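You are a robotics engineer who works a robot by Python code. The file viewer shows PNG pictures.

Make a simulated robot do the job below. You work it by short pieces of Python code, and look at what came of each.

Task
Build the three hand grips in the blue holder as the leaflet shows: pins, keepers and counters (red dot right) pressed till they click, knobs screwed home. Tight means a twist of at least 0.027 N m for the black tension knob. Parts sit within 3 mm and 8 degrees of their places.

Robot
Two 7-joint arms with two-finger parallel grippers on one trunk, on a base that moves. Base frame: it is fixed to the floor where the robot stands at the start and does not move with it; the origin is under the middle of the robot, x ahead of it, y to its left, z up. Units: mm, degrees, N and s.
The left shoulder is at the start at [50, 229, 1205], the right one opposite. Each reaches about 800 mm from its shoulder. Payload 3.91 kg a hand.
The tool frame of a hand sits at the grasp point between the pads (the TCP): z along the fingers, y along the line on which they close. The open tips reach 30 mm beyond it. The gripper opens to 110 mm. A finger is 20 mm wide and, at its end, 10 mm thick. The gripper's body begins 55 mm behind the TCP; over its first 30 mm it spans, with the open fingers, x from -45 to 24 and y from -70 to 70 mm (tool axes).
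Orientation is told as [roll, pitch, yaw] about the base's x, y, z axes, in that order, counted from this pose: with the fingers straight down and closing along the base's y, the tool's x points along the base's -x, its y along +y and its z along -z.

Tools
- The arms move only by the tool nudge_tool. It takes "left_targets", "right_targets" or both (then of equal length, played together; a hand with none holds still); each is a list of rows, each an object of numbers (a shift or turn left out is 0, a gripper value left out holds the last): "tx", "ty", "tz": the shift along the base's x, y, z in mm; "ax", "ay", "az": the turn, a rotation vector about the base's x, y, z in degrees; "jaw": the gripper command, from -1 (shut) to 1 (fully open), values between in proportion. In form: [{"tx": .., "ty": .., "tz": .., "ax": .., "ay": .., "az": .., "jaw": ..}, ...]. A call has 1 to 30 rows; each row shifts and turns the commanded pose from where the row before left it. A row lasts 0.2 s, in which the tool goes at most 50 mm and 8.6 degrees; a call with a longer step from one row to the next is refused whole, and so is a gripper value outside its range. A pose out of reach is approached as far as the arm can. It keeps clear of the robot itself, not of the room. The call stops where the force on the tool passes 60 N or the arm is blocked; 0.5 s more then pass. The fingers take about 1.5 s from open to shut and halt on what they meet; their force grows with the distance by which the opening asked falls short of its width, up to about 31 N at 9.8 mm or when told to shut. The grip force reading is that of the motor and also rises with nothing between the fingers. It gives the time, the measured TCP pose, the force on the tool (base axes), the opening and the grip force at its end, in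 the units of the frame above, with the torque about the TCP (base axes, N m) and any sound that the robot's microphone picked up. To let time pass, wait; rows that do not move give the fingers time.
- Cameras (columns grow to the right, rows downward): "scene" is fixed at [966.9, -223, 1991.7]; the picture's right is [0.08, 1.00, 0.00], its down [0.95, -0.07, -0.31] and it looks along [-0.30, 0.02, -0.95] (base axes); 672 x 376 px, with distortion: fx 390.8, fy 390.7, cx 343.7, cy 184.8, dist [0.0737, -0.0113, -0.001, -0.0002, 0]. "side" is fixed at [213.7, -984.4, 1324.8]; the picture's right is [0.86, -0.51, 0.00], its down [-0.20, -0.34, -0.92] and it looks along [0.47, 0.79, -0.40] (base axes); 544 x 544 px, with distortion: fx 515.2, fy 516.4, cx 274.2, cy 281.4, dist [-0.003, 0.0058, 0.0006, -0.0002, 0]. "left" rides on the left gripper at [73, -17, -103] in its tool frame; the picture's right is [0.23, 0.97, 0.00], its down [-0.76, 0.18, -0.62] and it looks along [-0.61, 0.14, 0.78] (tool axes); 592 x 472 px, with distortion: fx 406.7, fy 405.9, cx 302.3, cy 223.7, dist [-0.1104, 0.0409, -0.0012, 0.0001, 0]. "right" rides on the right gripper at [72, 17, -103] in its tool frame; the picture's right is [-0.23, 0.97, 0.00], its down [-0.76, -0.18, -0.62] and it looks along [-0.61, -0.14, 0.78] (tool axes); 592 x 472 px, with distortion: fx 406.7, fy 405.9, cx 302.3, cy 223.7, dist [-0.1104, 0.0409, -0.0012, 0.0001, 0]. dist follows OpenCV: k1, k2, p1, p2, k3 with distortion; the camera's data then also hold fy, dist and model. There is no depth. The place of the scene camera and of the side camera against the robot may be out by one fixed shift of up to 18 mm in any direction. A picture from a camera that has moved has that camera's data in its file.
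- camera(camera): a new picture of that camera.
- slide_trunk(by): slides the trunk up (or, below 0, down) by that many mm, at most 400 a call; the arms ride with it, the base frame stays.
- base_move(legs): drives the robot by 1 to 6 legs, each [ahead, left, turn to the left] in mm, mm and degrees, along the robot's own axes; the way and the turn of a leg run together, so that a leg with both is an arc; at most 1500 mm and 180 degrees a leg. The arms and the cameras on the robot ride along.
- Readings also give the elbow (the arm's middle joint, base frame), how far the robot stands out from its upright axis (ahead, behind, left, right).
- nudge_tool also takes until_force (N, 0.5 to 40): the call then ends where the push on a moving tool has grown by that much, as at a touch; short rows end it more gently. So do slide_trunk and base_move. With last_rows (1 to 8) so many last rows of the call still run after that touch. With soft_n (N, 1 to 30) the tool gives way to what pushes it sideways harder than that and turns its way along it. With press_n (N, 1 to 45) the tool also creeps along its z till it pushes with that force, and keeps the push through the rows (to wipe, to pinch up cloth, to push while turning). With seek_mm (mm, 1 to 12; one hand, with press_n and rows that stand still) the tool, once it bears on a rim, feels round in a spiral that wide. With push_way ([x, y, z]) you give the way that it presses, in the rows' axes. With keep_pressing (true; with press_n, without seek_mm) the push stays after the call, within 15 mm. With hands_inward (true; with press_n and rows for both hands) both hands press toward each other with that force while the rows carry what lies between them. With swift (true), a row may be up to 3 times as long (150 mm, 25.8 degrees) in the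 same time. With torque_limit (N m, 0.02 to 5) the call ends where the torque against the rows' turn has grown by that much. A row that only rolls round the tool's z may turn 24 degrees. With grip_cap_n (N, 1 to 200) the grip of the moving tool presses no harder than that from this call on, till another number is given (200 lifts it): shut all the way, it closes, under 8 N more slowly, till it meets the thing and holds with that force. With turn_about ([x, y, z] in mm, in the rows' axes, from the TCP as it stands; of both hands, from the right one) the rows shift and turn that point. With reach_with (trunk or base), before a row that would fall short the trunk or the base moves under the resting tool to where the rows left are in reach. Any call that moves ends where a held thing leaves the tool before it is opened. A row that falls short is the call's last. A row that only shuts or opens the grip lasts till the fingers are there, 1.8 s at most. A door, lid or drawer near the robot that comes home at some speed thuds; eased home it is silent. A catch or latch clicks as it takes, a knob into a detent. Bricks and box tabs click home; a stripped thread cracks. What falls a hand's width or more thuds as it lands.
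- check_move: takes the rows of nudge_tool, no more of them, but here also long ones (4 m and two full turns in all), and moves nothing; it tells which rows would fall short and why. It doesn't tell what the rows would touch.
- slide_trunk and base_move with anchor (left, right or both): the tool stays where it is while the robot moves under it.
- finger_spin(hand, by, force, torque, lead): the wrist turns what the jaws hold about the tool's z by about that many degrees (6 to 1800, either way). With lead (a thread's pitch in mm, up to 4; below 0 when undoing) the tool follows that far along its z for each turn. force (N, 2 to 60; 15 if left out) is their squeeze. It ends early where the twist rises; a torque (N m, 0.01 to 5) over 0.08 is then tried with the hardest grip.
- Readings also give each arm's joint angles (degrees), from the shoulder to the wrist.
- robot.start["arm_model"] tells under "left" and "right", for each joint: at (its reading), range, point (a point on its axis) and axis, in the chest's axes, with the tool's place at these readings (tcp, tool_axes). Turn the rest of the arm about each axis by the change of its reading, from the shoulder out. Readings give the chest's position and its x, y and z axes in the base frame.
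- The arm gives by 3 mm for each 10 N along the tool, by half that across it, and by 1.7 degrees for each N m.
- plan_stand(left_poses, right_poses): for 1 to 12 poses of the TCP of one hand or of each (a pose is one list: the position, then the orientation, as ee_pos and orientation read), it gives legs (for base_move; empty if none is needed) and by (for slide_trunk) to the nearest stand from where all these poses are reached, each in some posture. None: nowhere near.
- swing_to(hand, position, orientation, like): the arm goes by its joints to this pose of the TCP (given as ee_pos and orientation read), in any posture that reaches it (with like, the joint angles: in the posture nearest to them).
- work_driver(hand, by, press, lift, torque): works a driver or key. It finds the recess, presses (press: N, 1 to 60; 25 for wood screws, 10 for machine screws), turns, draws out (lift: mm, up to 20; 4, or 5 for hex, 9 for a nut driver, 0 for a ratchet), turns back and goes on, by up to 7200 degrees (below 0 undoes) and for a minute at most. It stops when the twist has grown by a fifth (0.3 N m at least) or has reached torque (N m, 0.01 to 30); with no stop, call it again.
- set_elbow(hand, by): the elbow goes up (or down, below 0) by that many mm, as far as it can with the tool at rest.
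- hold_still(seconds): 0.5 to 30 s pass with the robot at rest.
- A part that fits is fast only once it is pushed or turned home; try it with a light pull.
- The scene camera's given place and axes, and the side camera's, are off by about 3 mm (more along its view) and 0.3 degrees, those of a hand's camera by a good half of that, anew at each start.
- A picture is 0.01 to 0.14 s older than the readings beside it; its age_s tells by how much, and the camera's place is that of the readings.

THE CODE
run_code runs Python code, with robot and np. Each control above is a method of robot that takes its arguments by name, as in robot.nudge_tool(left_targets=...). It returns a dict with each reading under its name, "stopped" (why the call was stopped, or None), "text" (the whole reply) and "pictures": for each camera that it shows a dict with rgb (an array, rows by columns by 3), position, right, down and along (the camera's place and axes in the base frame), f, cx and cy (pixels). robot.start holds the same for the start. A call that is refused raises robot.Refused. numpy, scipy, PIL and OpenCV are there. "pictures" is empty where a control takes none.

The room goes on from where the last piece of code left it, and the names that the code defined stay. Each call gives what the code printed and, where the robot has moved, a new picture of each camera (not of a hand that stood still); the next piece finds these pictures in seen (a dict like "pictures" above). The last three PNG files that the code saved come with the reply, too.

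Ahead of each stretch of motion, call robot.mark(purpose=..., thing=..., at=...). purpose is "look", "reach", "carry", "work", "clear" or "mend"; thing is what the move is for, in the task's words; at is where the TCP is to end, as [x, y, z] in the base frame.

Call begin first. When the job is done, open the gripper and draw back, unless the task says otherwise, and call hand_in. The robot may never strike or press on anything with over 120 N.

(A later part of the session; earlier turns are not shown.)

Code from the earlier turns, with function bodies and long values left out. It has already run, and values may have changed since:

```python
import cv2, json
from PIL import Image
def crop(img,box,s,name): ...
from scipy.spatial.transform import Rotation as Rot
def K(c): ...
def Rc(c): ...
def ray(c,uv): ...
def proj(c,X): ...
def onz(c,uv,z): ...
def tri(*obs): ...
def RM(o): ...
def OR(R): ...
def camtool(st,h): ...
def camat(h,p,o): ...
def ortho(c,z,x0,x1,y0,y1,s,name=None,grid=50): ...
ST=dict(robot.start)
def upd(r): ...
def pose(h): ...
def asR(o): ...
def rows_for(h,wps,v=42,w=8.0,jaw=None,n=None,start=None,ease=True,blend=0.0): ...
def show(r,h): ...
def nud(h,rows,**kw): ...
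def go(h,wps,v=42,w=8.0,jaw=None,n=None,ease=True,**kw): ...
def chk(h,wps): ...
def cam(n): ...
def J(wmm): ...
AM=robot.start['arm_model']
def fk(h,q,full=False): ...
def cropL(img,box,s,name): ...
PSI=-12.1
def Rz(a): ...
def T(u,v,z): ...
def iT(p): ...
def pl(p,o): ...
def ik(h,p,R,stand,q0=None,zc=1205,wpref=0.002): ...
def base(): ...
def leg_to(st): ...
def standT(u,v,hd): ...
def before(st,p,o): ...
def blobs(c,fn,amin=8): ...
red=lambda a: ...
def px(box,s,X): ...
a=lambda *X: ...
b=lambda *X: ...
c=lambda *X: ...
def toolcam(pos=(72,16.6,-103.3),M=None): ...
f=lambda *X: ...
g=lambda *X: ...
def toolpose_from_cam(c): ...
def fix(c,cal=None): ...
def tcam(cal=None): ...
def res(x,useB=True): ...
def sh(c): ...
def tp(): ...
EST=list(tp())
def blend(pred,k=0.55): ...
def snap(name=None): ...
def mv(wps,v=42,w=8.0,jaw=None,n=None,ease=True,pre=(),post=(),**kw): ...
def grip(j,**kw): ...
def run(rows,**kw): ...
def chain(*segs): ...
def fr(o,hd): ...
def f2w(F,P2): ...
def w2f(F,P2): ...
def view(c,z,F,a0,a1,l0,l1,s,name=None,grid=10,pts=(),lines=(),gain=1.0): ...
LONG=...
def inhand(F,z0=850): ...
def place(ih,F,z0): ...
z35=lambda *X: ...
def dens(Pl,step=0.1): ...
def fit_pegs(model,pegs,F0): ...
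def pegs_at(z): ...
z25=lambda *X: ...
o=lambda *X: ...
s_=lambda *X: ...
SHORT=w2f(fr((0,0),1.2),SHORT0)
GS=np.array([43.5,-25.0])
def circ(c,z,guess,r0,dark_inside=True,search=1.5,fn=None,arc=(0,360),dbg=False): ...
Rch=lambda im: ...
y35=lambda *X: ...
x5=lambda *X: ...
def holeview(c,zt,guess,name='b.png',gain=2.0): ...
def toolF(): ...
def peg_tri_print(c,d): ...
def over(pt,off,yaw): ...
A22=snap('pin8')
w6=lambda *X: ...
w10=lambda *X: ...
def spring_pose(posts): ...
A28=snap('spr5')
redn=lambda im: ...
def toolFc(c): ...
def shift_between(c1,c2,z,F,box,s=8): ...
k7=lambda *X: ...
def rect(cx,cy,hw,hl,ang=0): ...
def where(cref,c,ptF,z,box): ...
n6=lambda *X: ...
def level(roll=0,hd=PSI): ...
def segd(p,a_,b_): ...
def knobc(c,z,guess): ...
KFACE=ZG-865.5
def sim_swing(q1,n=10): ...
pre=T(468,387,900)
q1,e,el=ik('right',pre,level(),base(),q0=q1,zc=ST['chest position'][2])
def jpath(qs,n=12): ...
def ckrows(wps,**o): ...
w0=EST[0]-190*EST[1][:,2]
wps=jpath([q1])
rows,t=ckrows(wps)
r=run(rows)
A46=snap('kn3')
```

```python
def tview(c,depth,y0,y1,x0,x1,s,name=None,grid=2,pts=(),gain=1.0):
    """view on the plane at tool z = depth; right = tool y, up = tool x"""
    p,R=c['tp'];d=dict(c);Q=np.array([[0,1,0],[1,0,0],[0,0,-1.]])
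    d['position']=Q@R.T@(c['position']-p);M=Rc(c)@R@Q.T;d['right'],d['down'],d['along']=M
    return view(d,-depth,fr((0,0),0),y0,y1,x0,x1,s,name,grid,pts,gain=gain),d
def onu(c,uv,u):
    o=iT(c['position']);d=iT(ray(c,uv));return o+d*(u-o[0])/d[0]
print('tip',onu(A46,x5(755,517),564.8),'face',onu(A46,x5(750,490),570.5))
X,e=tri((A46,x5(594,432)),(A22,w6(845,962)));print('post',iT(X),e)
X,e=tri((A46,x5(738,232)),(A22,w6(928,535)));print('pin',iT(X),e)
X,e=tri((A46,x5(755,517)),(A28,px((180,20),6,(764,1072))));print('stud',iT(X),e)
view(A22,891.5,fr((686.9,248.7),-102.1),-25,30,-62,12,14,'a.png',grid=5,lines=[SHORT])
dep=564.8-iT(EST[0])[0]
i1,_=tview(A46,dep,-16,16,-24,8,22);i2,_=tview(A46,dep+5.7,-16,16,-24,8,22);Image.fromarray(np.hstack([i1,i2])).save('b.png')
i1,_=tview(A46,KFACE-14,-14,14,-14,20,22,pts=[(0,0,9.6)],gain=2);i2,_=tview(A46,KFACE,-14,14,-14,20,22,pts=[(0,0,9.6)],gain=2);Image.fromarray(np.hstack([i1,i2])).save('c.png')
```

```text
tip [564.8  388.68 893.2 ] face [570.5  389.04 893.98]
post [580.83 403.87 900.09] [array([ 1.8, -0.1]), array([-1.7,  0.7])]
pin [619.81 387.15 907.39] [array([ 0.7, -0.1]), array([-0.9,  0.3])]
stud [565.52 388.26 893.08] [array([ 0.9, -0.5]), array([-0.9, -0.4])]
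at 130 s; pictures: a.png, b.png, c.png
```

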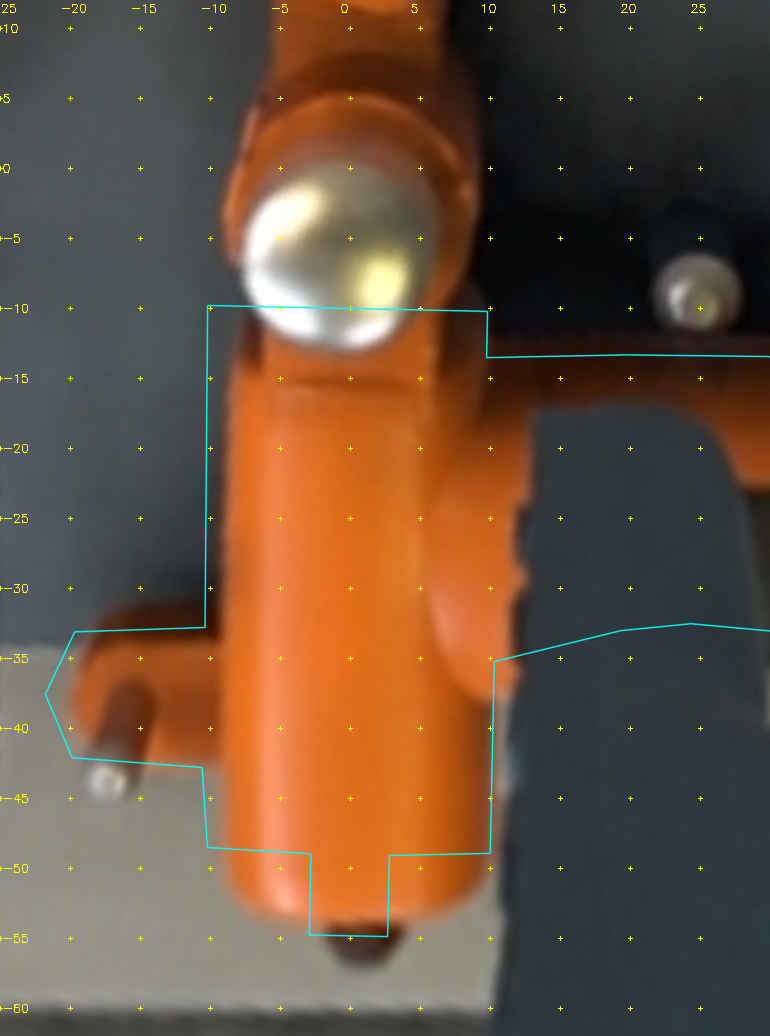

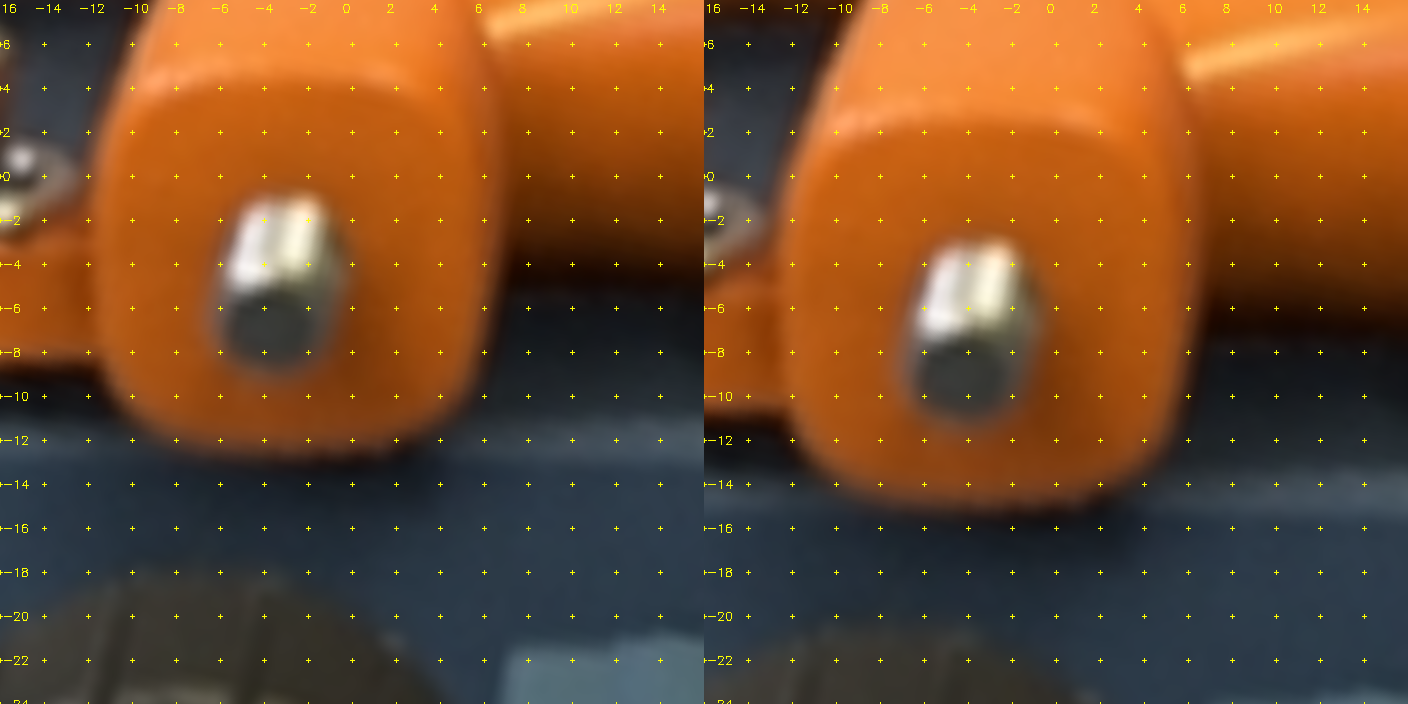

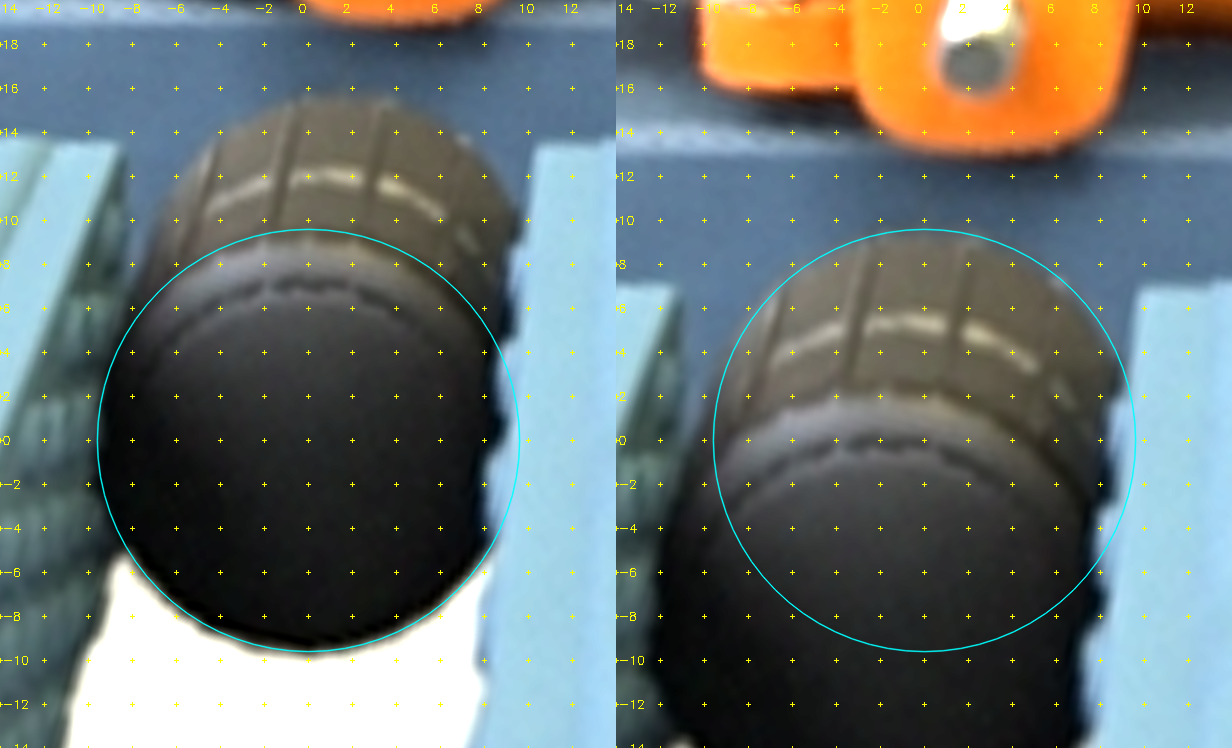

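```python
def tpt(c,y,x,z):
    p,R=c['tp'];return p+R@[x,y,z]
STUD=tpt(A46,-3.7,-6.7,dep);print(iT(STUD))
RL=level(0,PSI+0.3)
r=mv([(STUD-RL[:,2]*64+[0,0,0.15],RL)],v=15)
A47=snap('kn4')
dep=(EST[1].T@(STUD-EST[0]));print(dep)
i1,_=tview(A47,dep[2],-14,14,-8,24,26,pts=[(0,-0.15,2.0)]);Image.fromarray(i1).save('b.png')
```

```text
[564.8  389.06 892.77]
right t 131.6 pos [571.2, 277.3, 893.6] ori [-90.4, 89.8, 78.2] F [0.0, 0.0, -0.7] M [0.02, 0.0, -0.02] w 18.8 gf 31.1 stop None
    right joints allow a turn about the tool's z of: [260.0, -110.0]
    est [571.16 276.04 893.44] [-72.53  89.87  95.85] err [0.   0.93 0.52] q [11.5, 17.6, -55.6, 97.6, -70.6, -82.6, -89.3]
[-0.62  1.11 64.19]
at 132 s; pictures: scene, right, side, b.png
```

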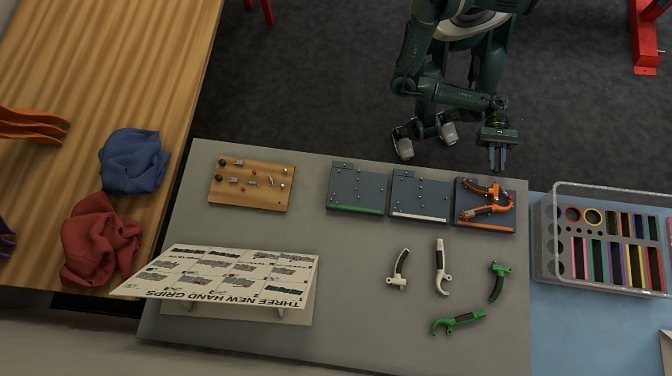

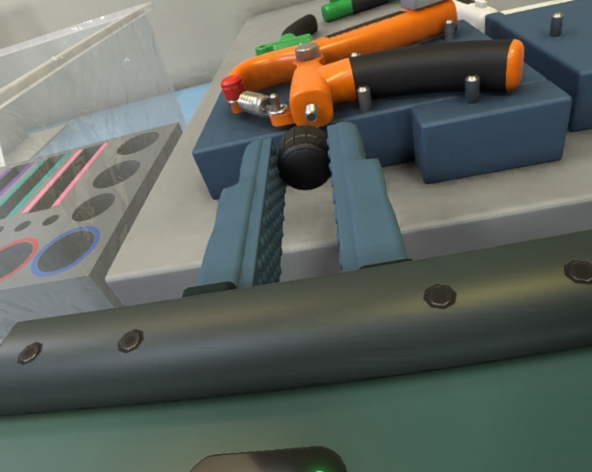

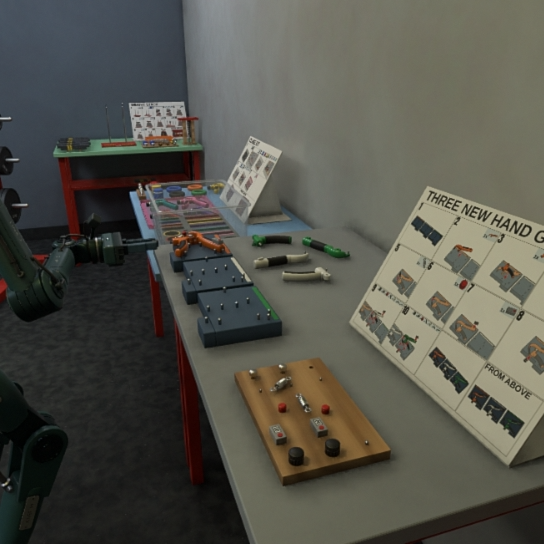

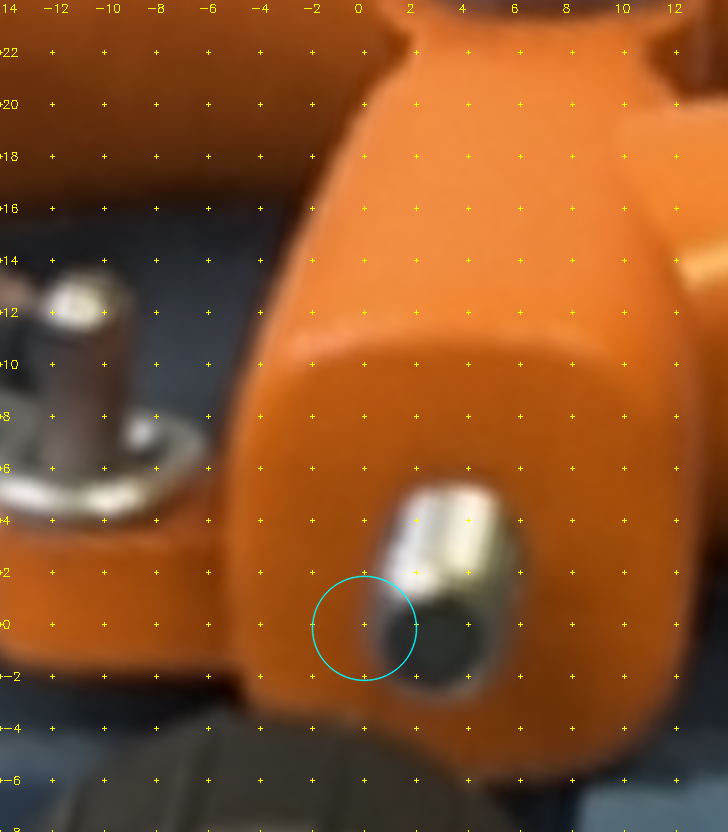

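```python
D47=dep[2];STUD=tpt(A47,2.7,-0.7,D47)
r=mv([(STUD-RL[:,2]*(KFACE+4.5)+[0,0,0.15],RL)],v=12)
A48=snap('kn5')
def twhere(cref,c,X,ddepth,box,s=10):
    """tool-frame place of point X in picture c, by matching a patch at X's depth+ddepth against picture cref"""
    d1=cref['tp'][1].T@(X-cref['tp'][0]);d2=c['tp'][1].T@(X-c['tp'][0])
    g=lambda im:cv2.cvtColor(im,cv2.COLOR_RGB2GRAY).astype(np.float32)
    g1=g(tview(cref,d1[2]+ddepth,d1[1]+box[0],d1[1]+box[1],d1[0]+box[2],d1[0]+box[3],s,grid=0)[0])
    g2=g(tview(c,d2[2]+ddepth,d2[1]+box[0]-4,d2[1]+box[1]+4,d2[0]+box[2]-4,d2[0]+box[3]+4,s,grid=0)[0])
    m=cv2.matchTemplate(g2,g1,cv2.TM_CCOEFF_NORMED);_,mx,_,l=cv2.minMaxLoc(m)
    return np.array([d2[1]+l[0]/s-4,d2[0]-(l[1]/s-4),d2[2]]),round(mx,2)
print(twhere(A47,A48,STUD,16,(-21,-11,-3,10)),twhere(A47,A48,STUD,8,(-10,10,7,13)),twhere(A47,A48,STUD,22,(19,29,-2,6)))
cropL(A48['rgb'],(200,30,420,200),6,'a.png')
```

```text
right t 132.8 pos [594.8, 270.3, 892.3] ori [-85.0, 89.7, 83.4] F [-0.2, -0.8, 1.0] M [0.01, -0.02, 0.01] w 18.8 gf 30.5 stop None
    right joints allow a turn about the tool's z of: [260.0, -90.0]
    est [594.25 269.58 892.53] [-75.73  89.81  92.57] err [ 0.08  0.9  -0.31] q [13.9, 18.9, -54.8, 95.8, -68.0, -80.8, -88.3]
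(array([ 0.17,  0.3 , 40.26]), 0.9) (array([ 0.17,  0.5 , 40.26]), 0.98) (array([-0.23,  0.1 , 40.26]), 1.0)
at 133 s; pictures: scene, right, side, a.png
```

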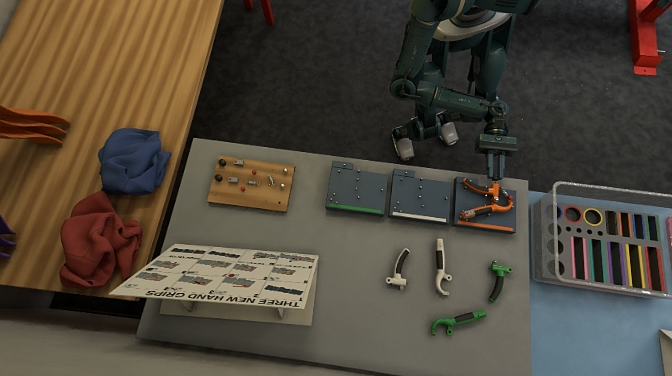

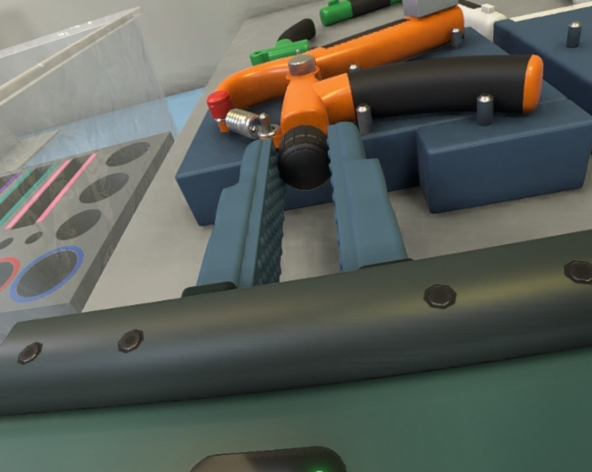

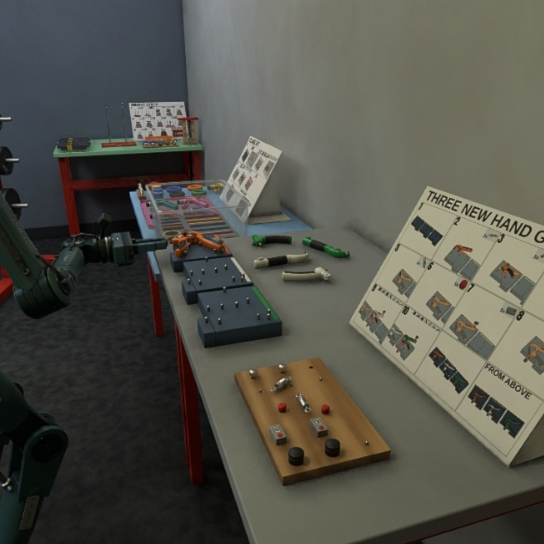

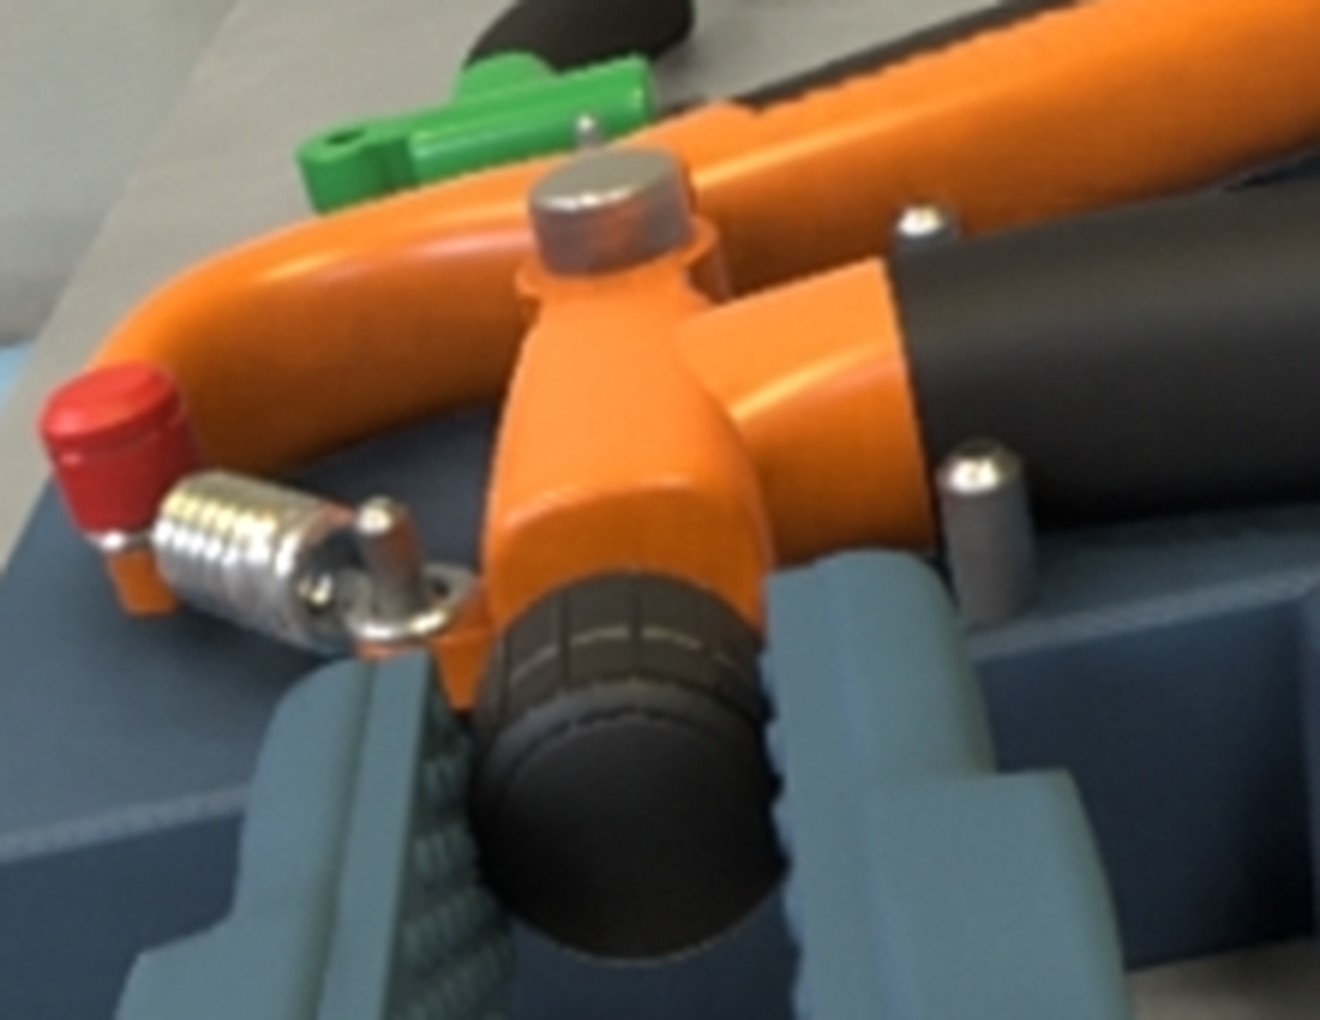

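```python
robot.mark(purpose='work',thing='knob',at=[float(x) for x in STUD-RL[:,2]*(KFACE-7.5)])
def along(d,**k):
    v=RL[:,2]*d;return dict(tx=float(v[0]),ty=float(v[1]),tz=float(v[2])+k.get('dz',0))
u0=iT(EST[0])[0]
r=run([along(1.5,dz=0.4)]+[along(1.5)]*7,until_force=3)
print(u0,iT(EST[0]),iT(r['right_wrist_force']))
A49=snap('kn6')
print(twhere(A47,A49,STUD,16,(-21,-11,2,10)),twhere(A47,A49,STUD,8,(-10,10,8,13)),twhere(A47,A49,STUD,22,(19,29,1,6)))
cropL(A49['rgb'],(200,30,420,200),6,'a.png')
```

```text
right t 135.3 pos [604.6, 267.7, 893.3] ori [-69.3, 89.7, 99.0] F [-1.2, 0.6, -0.2] M [0.0, 0.06, -0.11] w 18.8 gf 31.2 stop stopped in row 8 (right hand): the force on the tool changed by as much as was asked; the commanded pose now lies on the row's line, as far along as the tool got
    right joints allow a turn about the tool's z of: [260.0, -90.0] | stopped in row 8 (right hand): the force on the tool changed by as much as was asked; the commanded pose now lies on the row's line, as far along as the tool got
    est [604.32 267.22 893.31] [-62.56  89.66 105.71] err [-1.68  0.09  0.38] q [14.8, 18.9, -54.0, 94.7, -67.1, -79.8, -88.1]
524.5434046886886 [534.88 387.96 893.31] [-1.3   0.34 -0.2 ]
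(array([-0.02,  0.96, 29.93]), 0.89) (array([ 0.08,  1.06, 29.93]), 0.98) (array([-0.62,  0.46, 29.93]), 1.0)
at 135 s; pictures: scene, right, side, a.png
```

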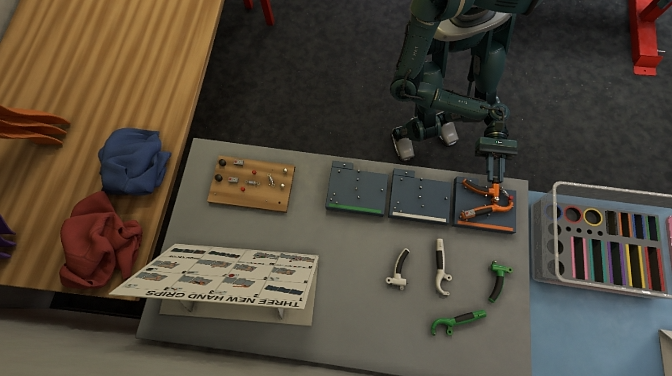

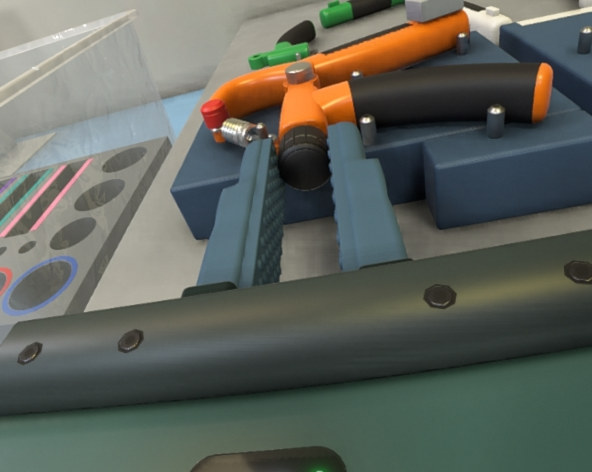

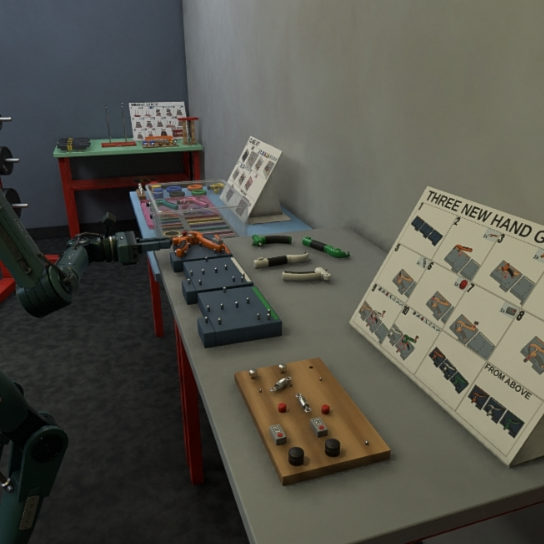

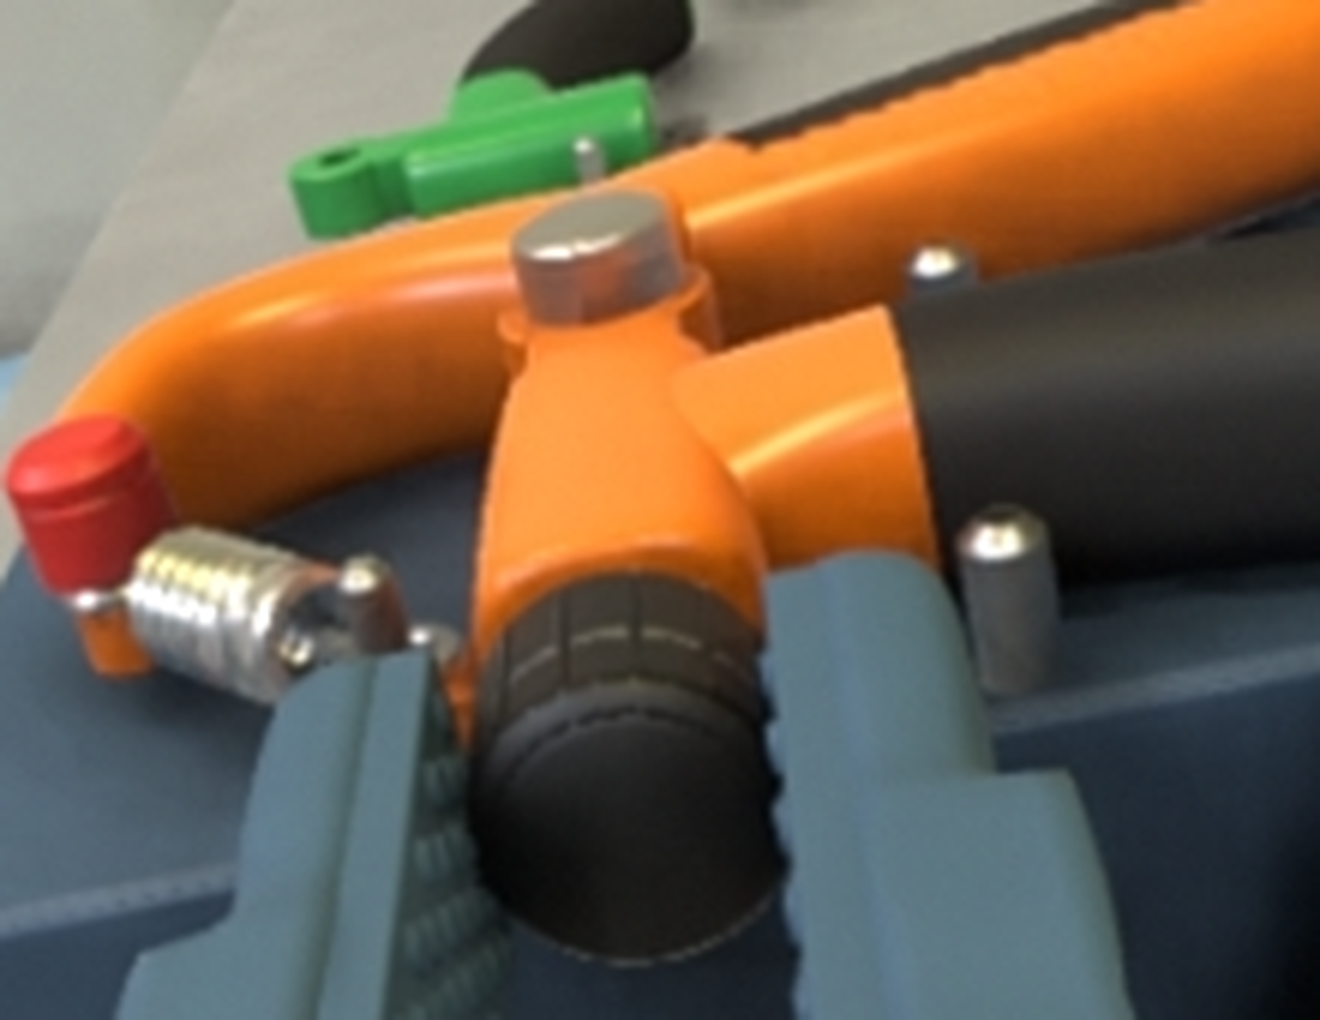

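```python
r=upd(robot.finger_spin(hand='right',by=540,force=15,torque=0.04,lead=1.0))
show(r,'right');print(r['right_joint angles']);EST[:]=list(tp());print(iT(EST[0]),Rot.from_matrix(RL.T@EST[1]).as_rotvec(degrees=True))
A50=snap('kn7')
cropL(np.clip(A50['rgb']*1.3,0,255).astype(np.uint8),(200,30,420,200),6,'a.png')
```

```text
right t 162.4 pos [606.0, 266.3, 893.2] ori [139.7, -89.6, -151.2] F [0.2, 1.2, 0.1] M [0.0, 0.03, 0.03] w 29.8 gf 0.1 stop None
    fingers rolled: 540.0 | strokes: 4
[0.1, 3.0, -30.2, 94.4, -85.8, -57.9, 86.9]
[536.6  387.45 893.3 ] [  -0.54    0.25 -179.73]
at 162 s; pictures: scene, right, side, a.png
```

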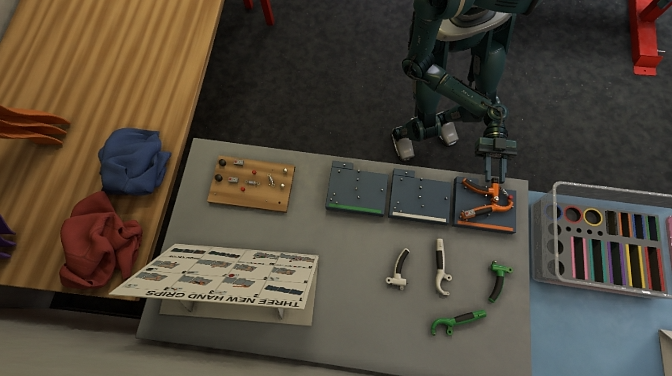

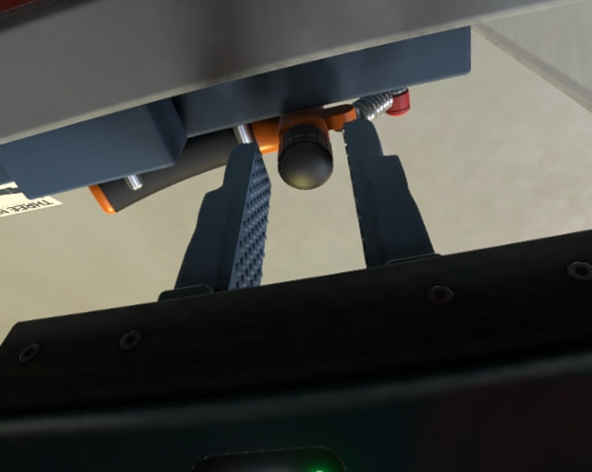

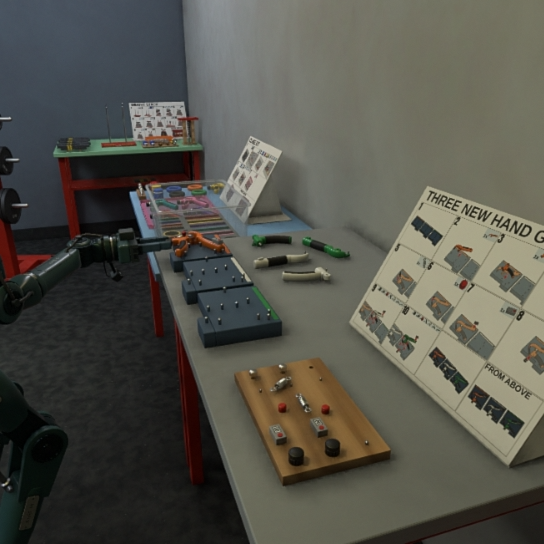

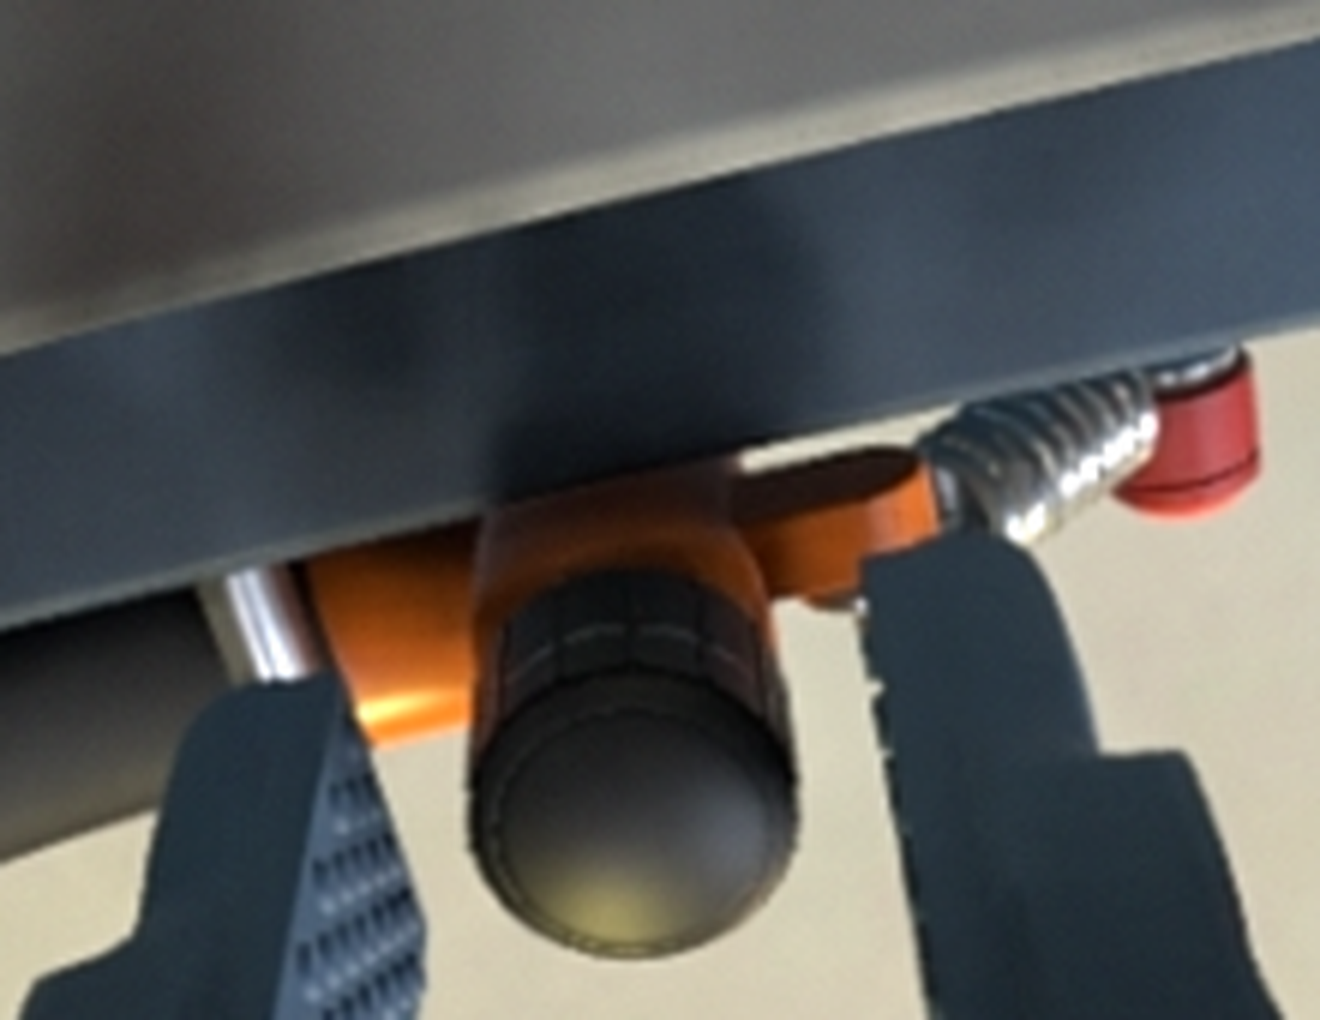

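```python
robot.mark(purpose='work', thing='orange grip black tension knob', at=[float(x) for x in T(538.5,387.5,893.3)])
r=robot.finger_spin(hand='right',by=1200,force=15,torque=0.04,lead=1.0)
print(r['text'])
```

```text
time_s: 222.4
left_ee_pos: [237.6, 734.9, 1148.8]
left_orientation: [-0.2, 0.0, 15.9]
left_wrist_force: [-0.6, -0.4, 0.0]
left_mean force: [-0.3, 0.05, 0.26]
left_moment: [0.0, -0.01, -0.01]
left_grip_width: 110.2
left_grip_force: 0.1
left_joint angles: [114.4, 93.3, -83.5, 129.1, -70.4, 114.3, -139.9]
left_elbow: [-20.0, 830.8, 1207.9]
right_ee_pos: [606.9, 267.3, 893.3]
right_orientation: [-91.0, -30.3, 78.5]
right_wrist_force: [0.5, -0.2, 0.0]
right_mean force: [-0.39, -0.03, 0.0]
right_moment: [-0.04, 0.01, -0.03]
right_grip_width: 30.6
right_grip_force: 0.1
right_joint angles: [2.8, 6.3, -34.4, 93.6, -82.9, -62.4, 28.1]
right_elbow: [230.7, 76.0, 898.7]
trunk travel left (down, up): [-426.0, 77.0]
robot x, y, heading: [77.3, 295.9, 15.9]
stands out: [534.0, 295.0, 602.0, 314.0]
chest position: [81.0, 297.7, 1206.6]
chest axes: [[0.962, 0.273, 0.0], [-0.273, 0.962, 0.0], [0.0, 0.0, 1.0]]
fingers rolled: 876.0
strokes: 7
stopped: the twist at the wrist rose to the torque asked for
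at 222 s; pictures: scene, right, side
```

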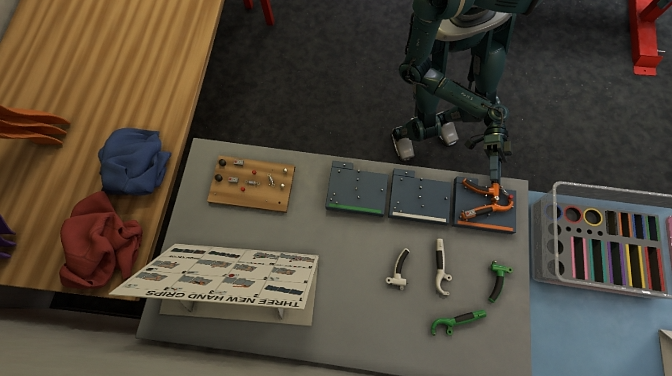

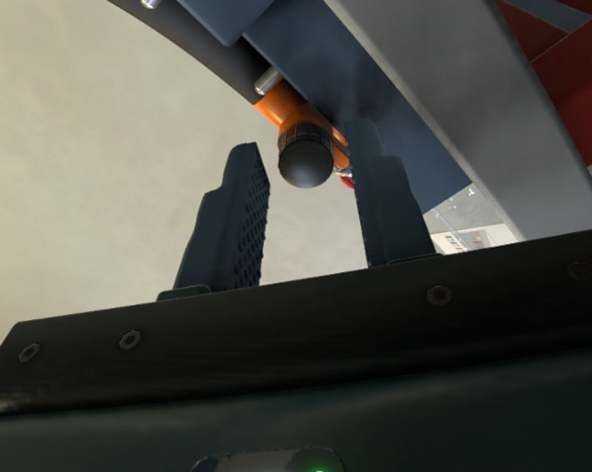

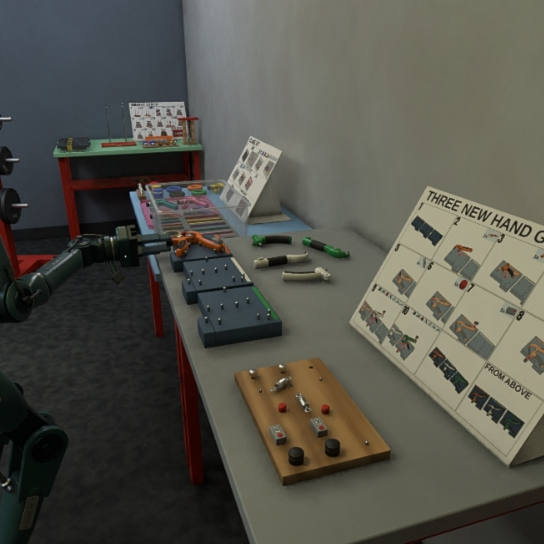

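```python
EST[:]=list(tp())
print(iT(EST[0]))
c=snap('knob_done')
cropL(c['rgb'],(230,50,400,220),5,'kd.png')
```

```text
[536.63 387.2  892.89]
at 222 s; pictures: kd.png
```

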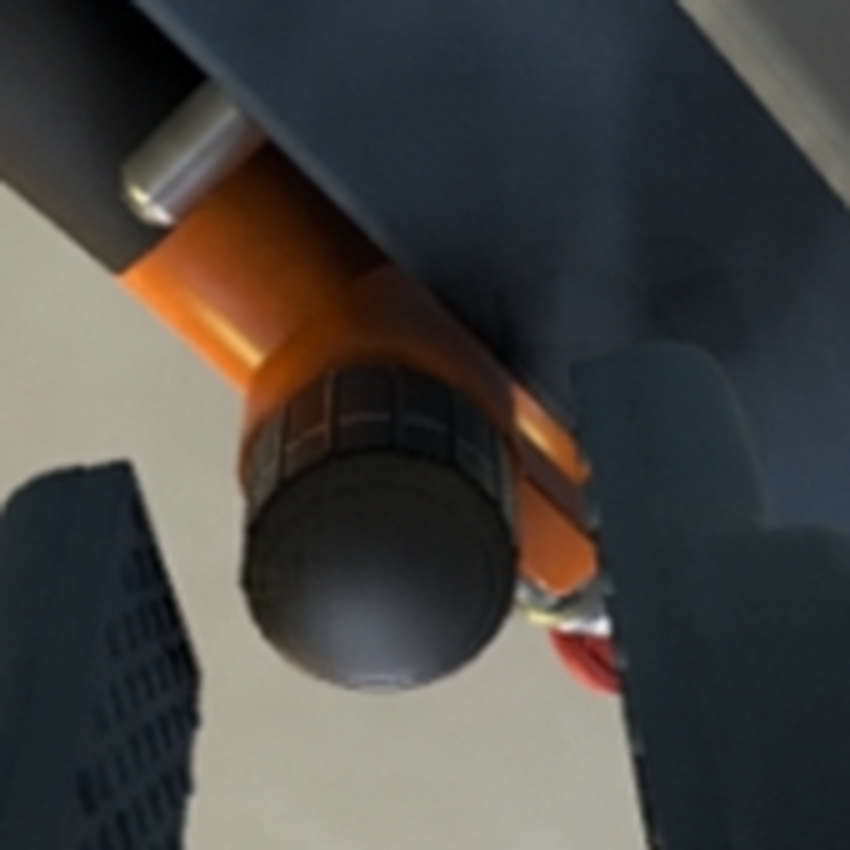

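```python
S=sh(cam('scene'))
FWL=fr((899,85),175);FWS=fr((890.5,-77),173.5)
F0=fr((0,0),-90)
def w(P): return w2f(F0,P)
view(S,868,F0,-130,130,760,960,4,'a.png',grid=20,lines=[w(f2w(FWL,LONG)),w(f2w(FWS,SHORT))],gain=1.3)
rg=np.array(AM['right']['range'],float);print(rg.T)
PW=np.array([648,62.])
poses=[('lg',np.r_[f2w(FWL,(55,21.3)),884],175),('lp',np.r_[f2w(fr(PW,-79.5),(55,21.3)),916],-79.5),('sg',np.r_[f2w(FWS,GS),884],162.3),('sp',np.r_[f2w(fr(PW,-102.1),GS),916],-113.3),
('pg',[590.5,-375.7,903],168),('pp',np.r_[PW,932],168),('spg',[570,-465,898],-102.9),('spp',np.r_[PW+[-20,35],918],-148.7),('kg',[588.9,-494.3,899],-157),('cg',[557.7,-521,899],-102.5),('cp',np.r_[PW+[37.8,-85.3],936],-79.5),('ng',[548.7,-564.5,901],167.9),('hi',np.r_[PW,1000],168)]
def evalst(st,poses):
    out=[]
    for n,p,y in poses:
        q,e,el=ik('right',p,[0,0,y],st);m=np.minimum(q-rg[:,0],rg[:,1]-q)
        out.append('%s:%d(j%d)%s'%(n,m.min(),m.argmin()+1,'' if e<3 else '!%.0f'%e))
    return ' '.join(out)
for s in [(260,150,20),(240,100,20),(220,100,15),(260,60,15),(220,150,15)]:
    print(s,evalst(standT(*s),poses))
```

```text
[[ -66.  -23. -147.    2. -164. -115. -172.]
 [ 170.  147.  147.  144.  164.  115.  172.]]
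(260, 150, 20) lg:38(j6) lp:27(j4) sg:38(j6) sp:16(j4) pg:26(j4) pp:26(j4) spg:32(j2) spp:28(j4) kg:35(j2) cg:34(j2) cp:25(j4) ng:34(j2) hi:23(j4)
(240, 100, 20) lg:28(j2) lp:37(j6) sg:38(j6) sp:27(j4) pg:24(j4) pp:33(j6) spg:35(j2) spp:38(j6) kg:38(j2) cg:35(j2) cp:35(j4) ng:35(j2) hi:31(j6)
(220, 100, 15) lg:8(j2) lp:38(j6) sg:34(j2) sp:35(j4) pg:31(j4) pp:35(j6) spg:42(j4) spp:33(j2) kg:48(j2) cg:44(j2) cp:37(j6) ng:43(j2) hi:36(j6)
(260, 60, 15) lg:8(j2) lp:38(j6) sg:33(j2) sp:35(j4) pg:20(j4) pp:31(j2) spg:29(j4) spp:24(j2) kg:36(j4) cg:36(j4) cp:37(j6) ng:37(j2) hi:31(j6)
(220, 150, 15) lg:27(j2) lp:37(j6) sg:38(j6) sp:27(j4) pg:36(j4) pp:35(j6) spg:44(j2) spp:38(j6) kg:47(j2) cg:44(j2) cp:35(j6) ng:46(j2) hi:35(j4)
at 222 s; pictures: a.png
```

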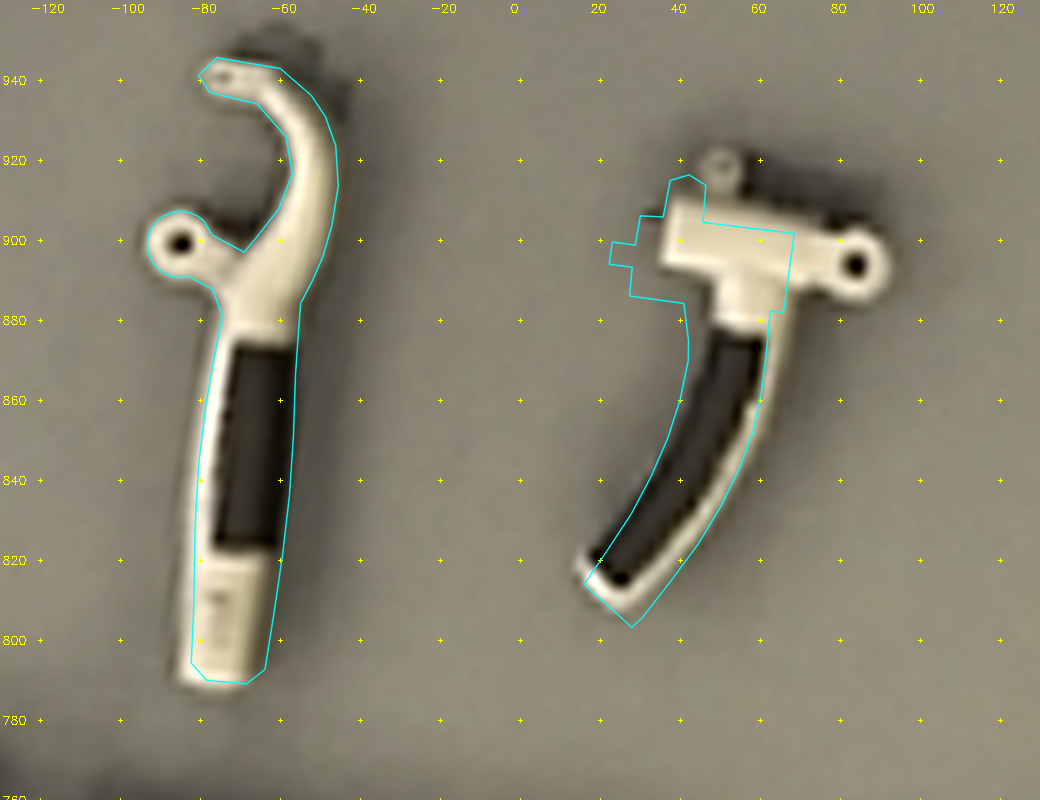

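```python
FWS=fr((893.5,-84),171);FWL=fr((899,85.5),174)
W1=standT(220,150,15);print(W1,leg_to(W1))
pv,Rv=before(W1,[695,35,1000],[0,0,175]);print(iT(pv),OR(Rv))
qb,e,el=ik('right',T(467,387.2,897),EST[1],base(),q0=ST['right_joint angles']);print(qb,e)
for q0 in ([60,40,-60,80,-90,90,-60],[30,30,-40,100,-85,90,0],None):
    q1,e,el=ik('right',pv,Rv,base(),q0=q0);print(np.round(q1),e,el)
def simq(q0,q1,n=10):
    b=base();ch=np.array(ST['chest position'])
    for t in np.linspace(0,1,n+1):
        q=np.array(q0)+t*(np.array(q1)-q0);p,R,pts,_=fk('right',q,True);W=lambda x:iT(Rz(b[2])@x+ch)
        print(round(t,1),'tip',np.round(W(p+R@[0,0,36])),'cam',np.round(W(p+R@[72,16,-103])),'wrist',np.round(W(pts[5])),'elbow',np.round(W(pts[3])))
simq(qb,q1)
```

```text
[np.float64(246.5550965224666), np.float64(100.55140167495013), 2.9000000000000004] [135.36704610561748, -220.84264632007844, -13.0]
[ 447.46  436.4  1000.  ] [   0.    0. -172.]
[ -0.65   9.79 -45.29 100.89 -83.17 -73.84  56.89] 0.0003896690734126458
[ 94.  29. -97. 101. -88.  84.  79.] 0.025995235135580424 [ 493.71   35.91 1220.37]
[ 86.  30. -87. 101. -94.  91.  79.] 0.006963322612428505 [ 493.16   34.48 1184.5 ]
[  98.   29. -103.  101.  -85.   80.   79.] 0.0003570322071830583 [ 492.63   38.61 1239.34]
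0.0 tip [506. 390. 899.] cam [368. 367. 827.] wrist [280. 389. 897.] elbow [196. 100. 898.]
0.1 tip [507. 492. 967.] cam [399. 428. 872.] wrist [300. 411. 925.] elbow [245. 116. 906.]
0.2 tip [ 473.  575. 1026.] cam [412. 480. 917.] wrist [317. 429. 954.] elbow [292. 131. 922.]
0.3 tip [ 418.  635. 1063.] cam [412. 521. 955.] wrist [333. 442. 981.] elbow [336. 144. 945.]
0.4 tip [ 358.  669. 1071.] cam [406. 548. 983.] wrist [ 349.  452. 1009.] elbow [375. 155. 976.]
0.5 tip [ 310.  677. 1053.] cam [ 402.  560. 1001.] wrist [ 364.  458. 1036.] elbow [ 409.  162. 1013.]
0.6 tip [ 288.  662. 1017.] cam [ 407.  559. 1011.] wrist [ 381.  461. 1063.] elbow [ 437.  166. 1055.]
0.7 tip [296. 627. 978.] cam [ 424.  546. 1021.] wrist [ 398.  461. 1092.] elbow [ 458.  166. 1100.]
0.8 tip [333. 576. 949.] cam [ 453.  522. 1036.] wrist [ 416.  457. 1122.] elbow [ 471.  163. 1147.]
0.9 tip [389. 512. 943.] cam [ 488.  489. 1063.] wrist [ 434.  450. 1156.] elbow [ 478.  155. 1194.]
1.0 tip [451. 439. 965.] cam [ 524.  449. 1104.] wrist [ 451.  439. 1191.] elbow [ 477.  144. 1241.]
at 222 s; pictures: none, as the robot has not moved
```

```python
q1=ik('right',pv,Rv,base(),q0=[86,30,-87,101,-94,91,79])[0]
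wp=jpath([qb,q1],n=12)
wps=[(T(467,387.2,895),EST[1])]+[(p,R,J(50)) for p,R in wp[12:-1]]+[(pv,Rv,J(50))]
rows,txt=ckrows(wps);print(len(rows),txt)
```

```text
30 every row is in reach
at 222 s; pictures: scene, side
```

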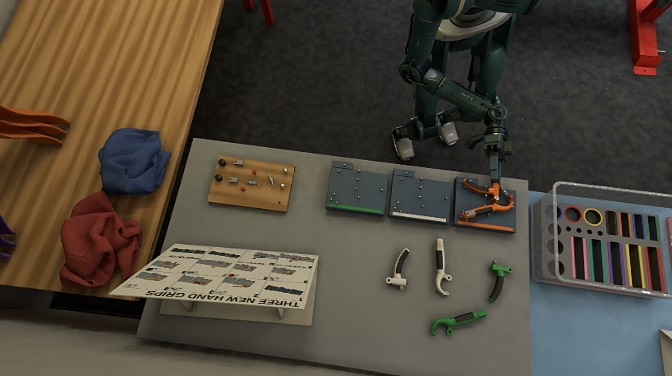

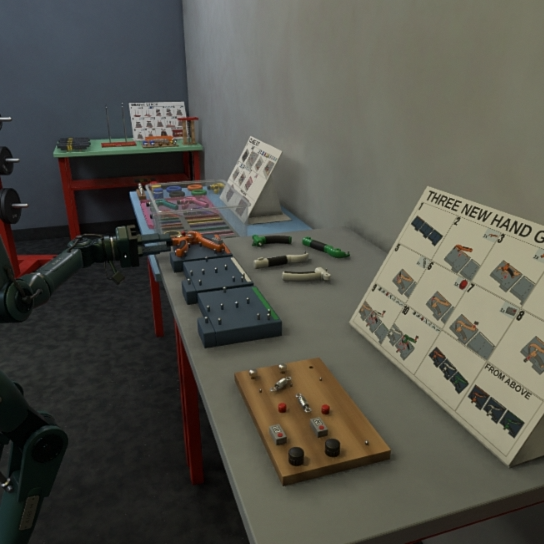

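```python
robot.mark(purpose='clear', thing='orange grip black tension knob', at=[float(x) for x in pv])
r=run(rows)
if not r['stopped'] and np.linalg.norm(EST[0]-pv)<15:
    robot.mark(purpose='reach', thing='white long handle', at=[695,35,1000])
    r=upd(robot.base_move(legs=[leg_to(W1)]));show(r,'right');print(base())
    EST[:]=list(tp());print(EST[0],OR(EST[1]))
    c=snap('wh0')
```

```text
right t 229.0 pos [530.3, 333.6, 999.7] ori [-0.3, 0.1, -142.0] F [0.1, -0.7, 0.1] M [0.0, -0.03, 0.0] w 49.9 gf 0.1 stop None
    right joints allow a turn about the tool's z of: [120.0, -220.0]
    est [529.21 333.47 999.87] [  -0.38    0.01 -142.06] err [ 0.22  0.56 -0.13] q [93.6, 29.4, -97.4, 101.5, -87.9, 83.6, 49.7]
right t 231.9 pos [694.2, 33.5, 1000.0] ori [-0.5, 0.0, -155.2] F [0.2, -0.8, -0.1] M [0.0, 0.0, -0.04] w 49.9 gf 0.1 stop None
[246.3  99.6   2.7]
[694.43  33.69 999.99] [  -0.51   -0.01 -155.19]
at 232 s; pictures: scene, right, left, side
```

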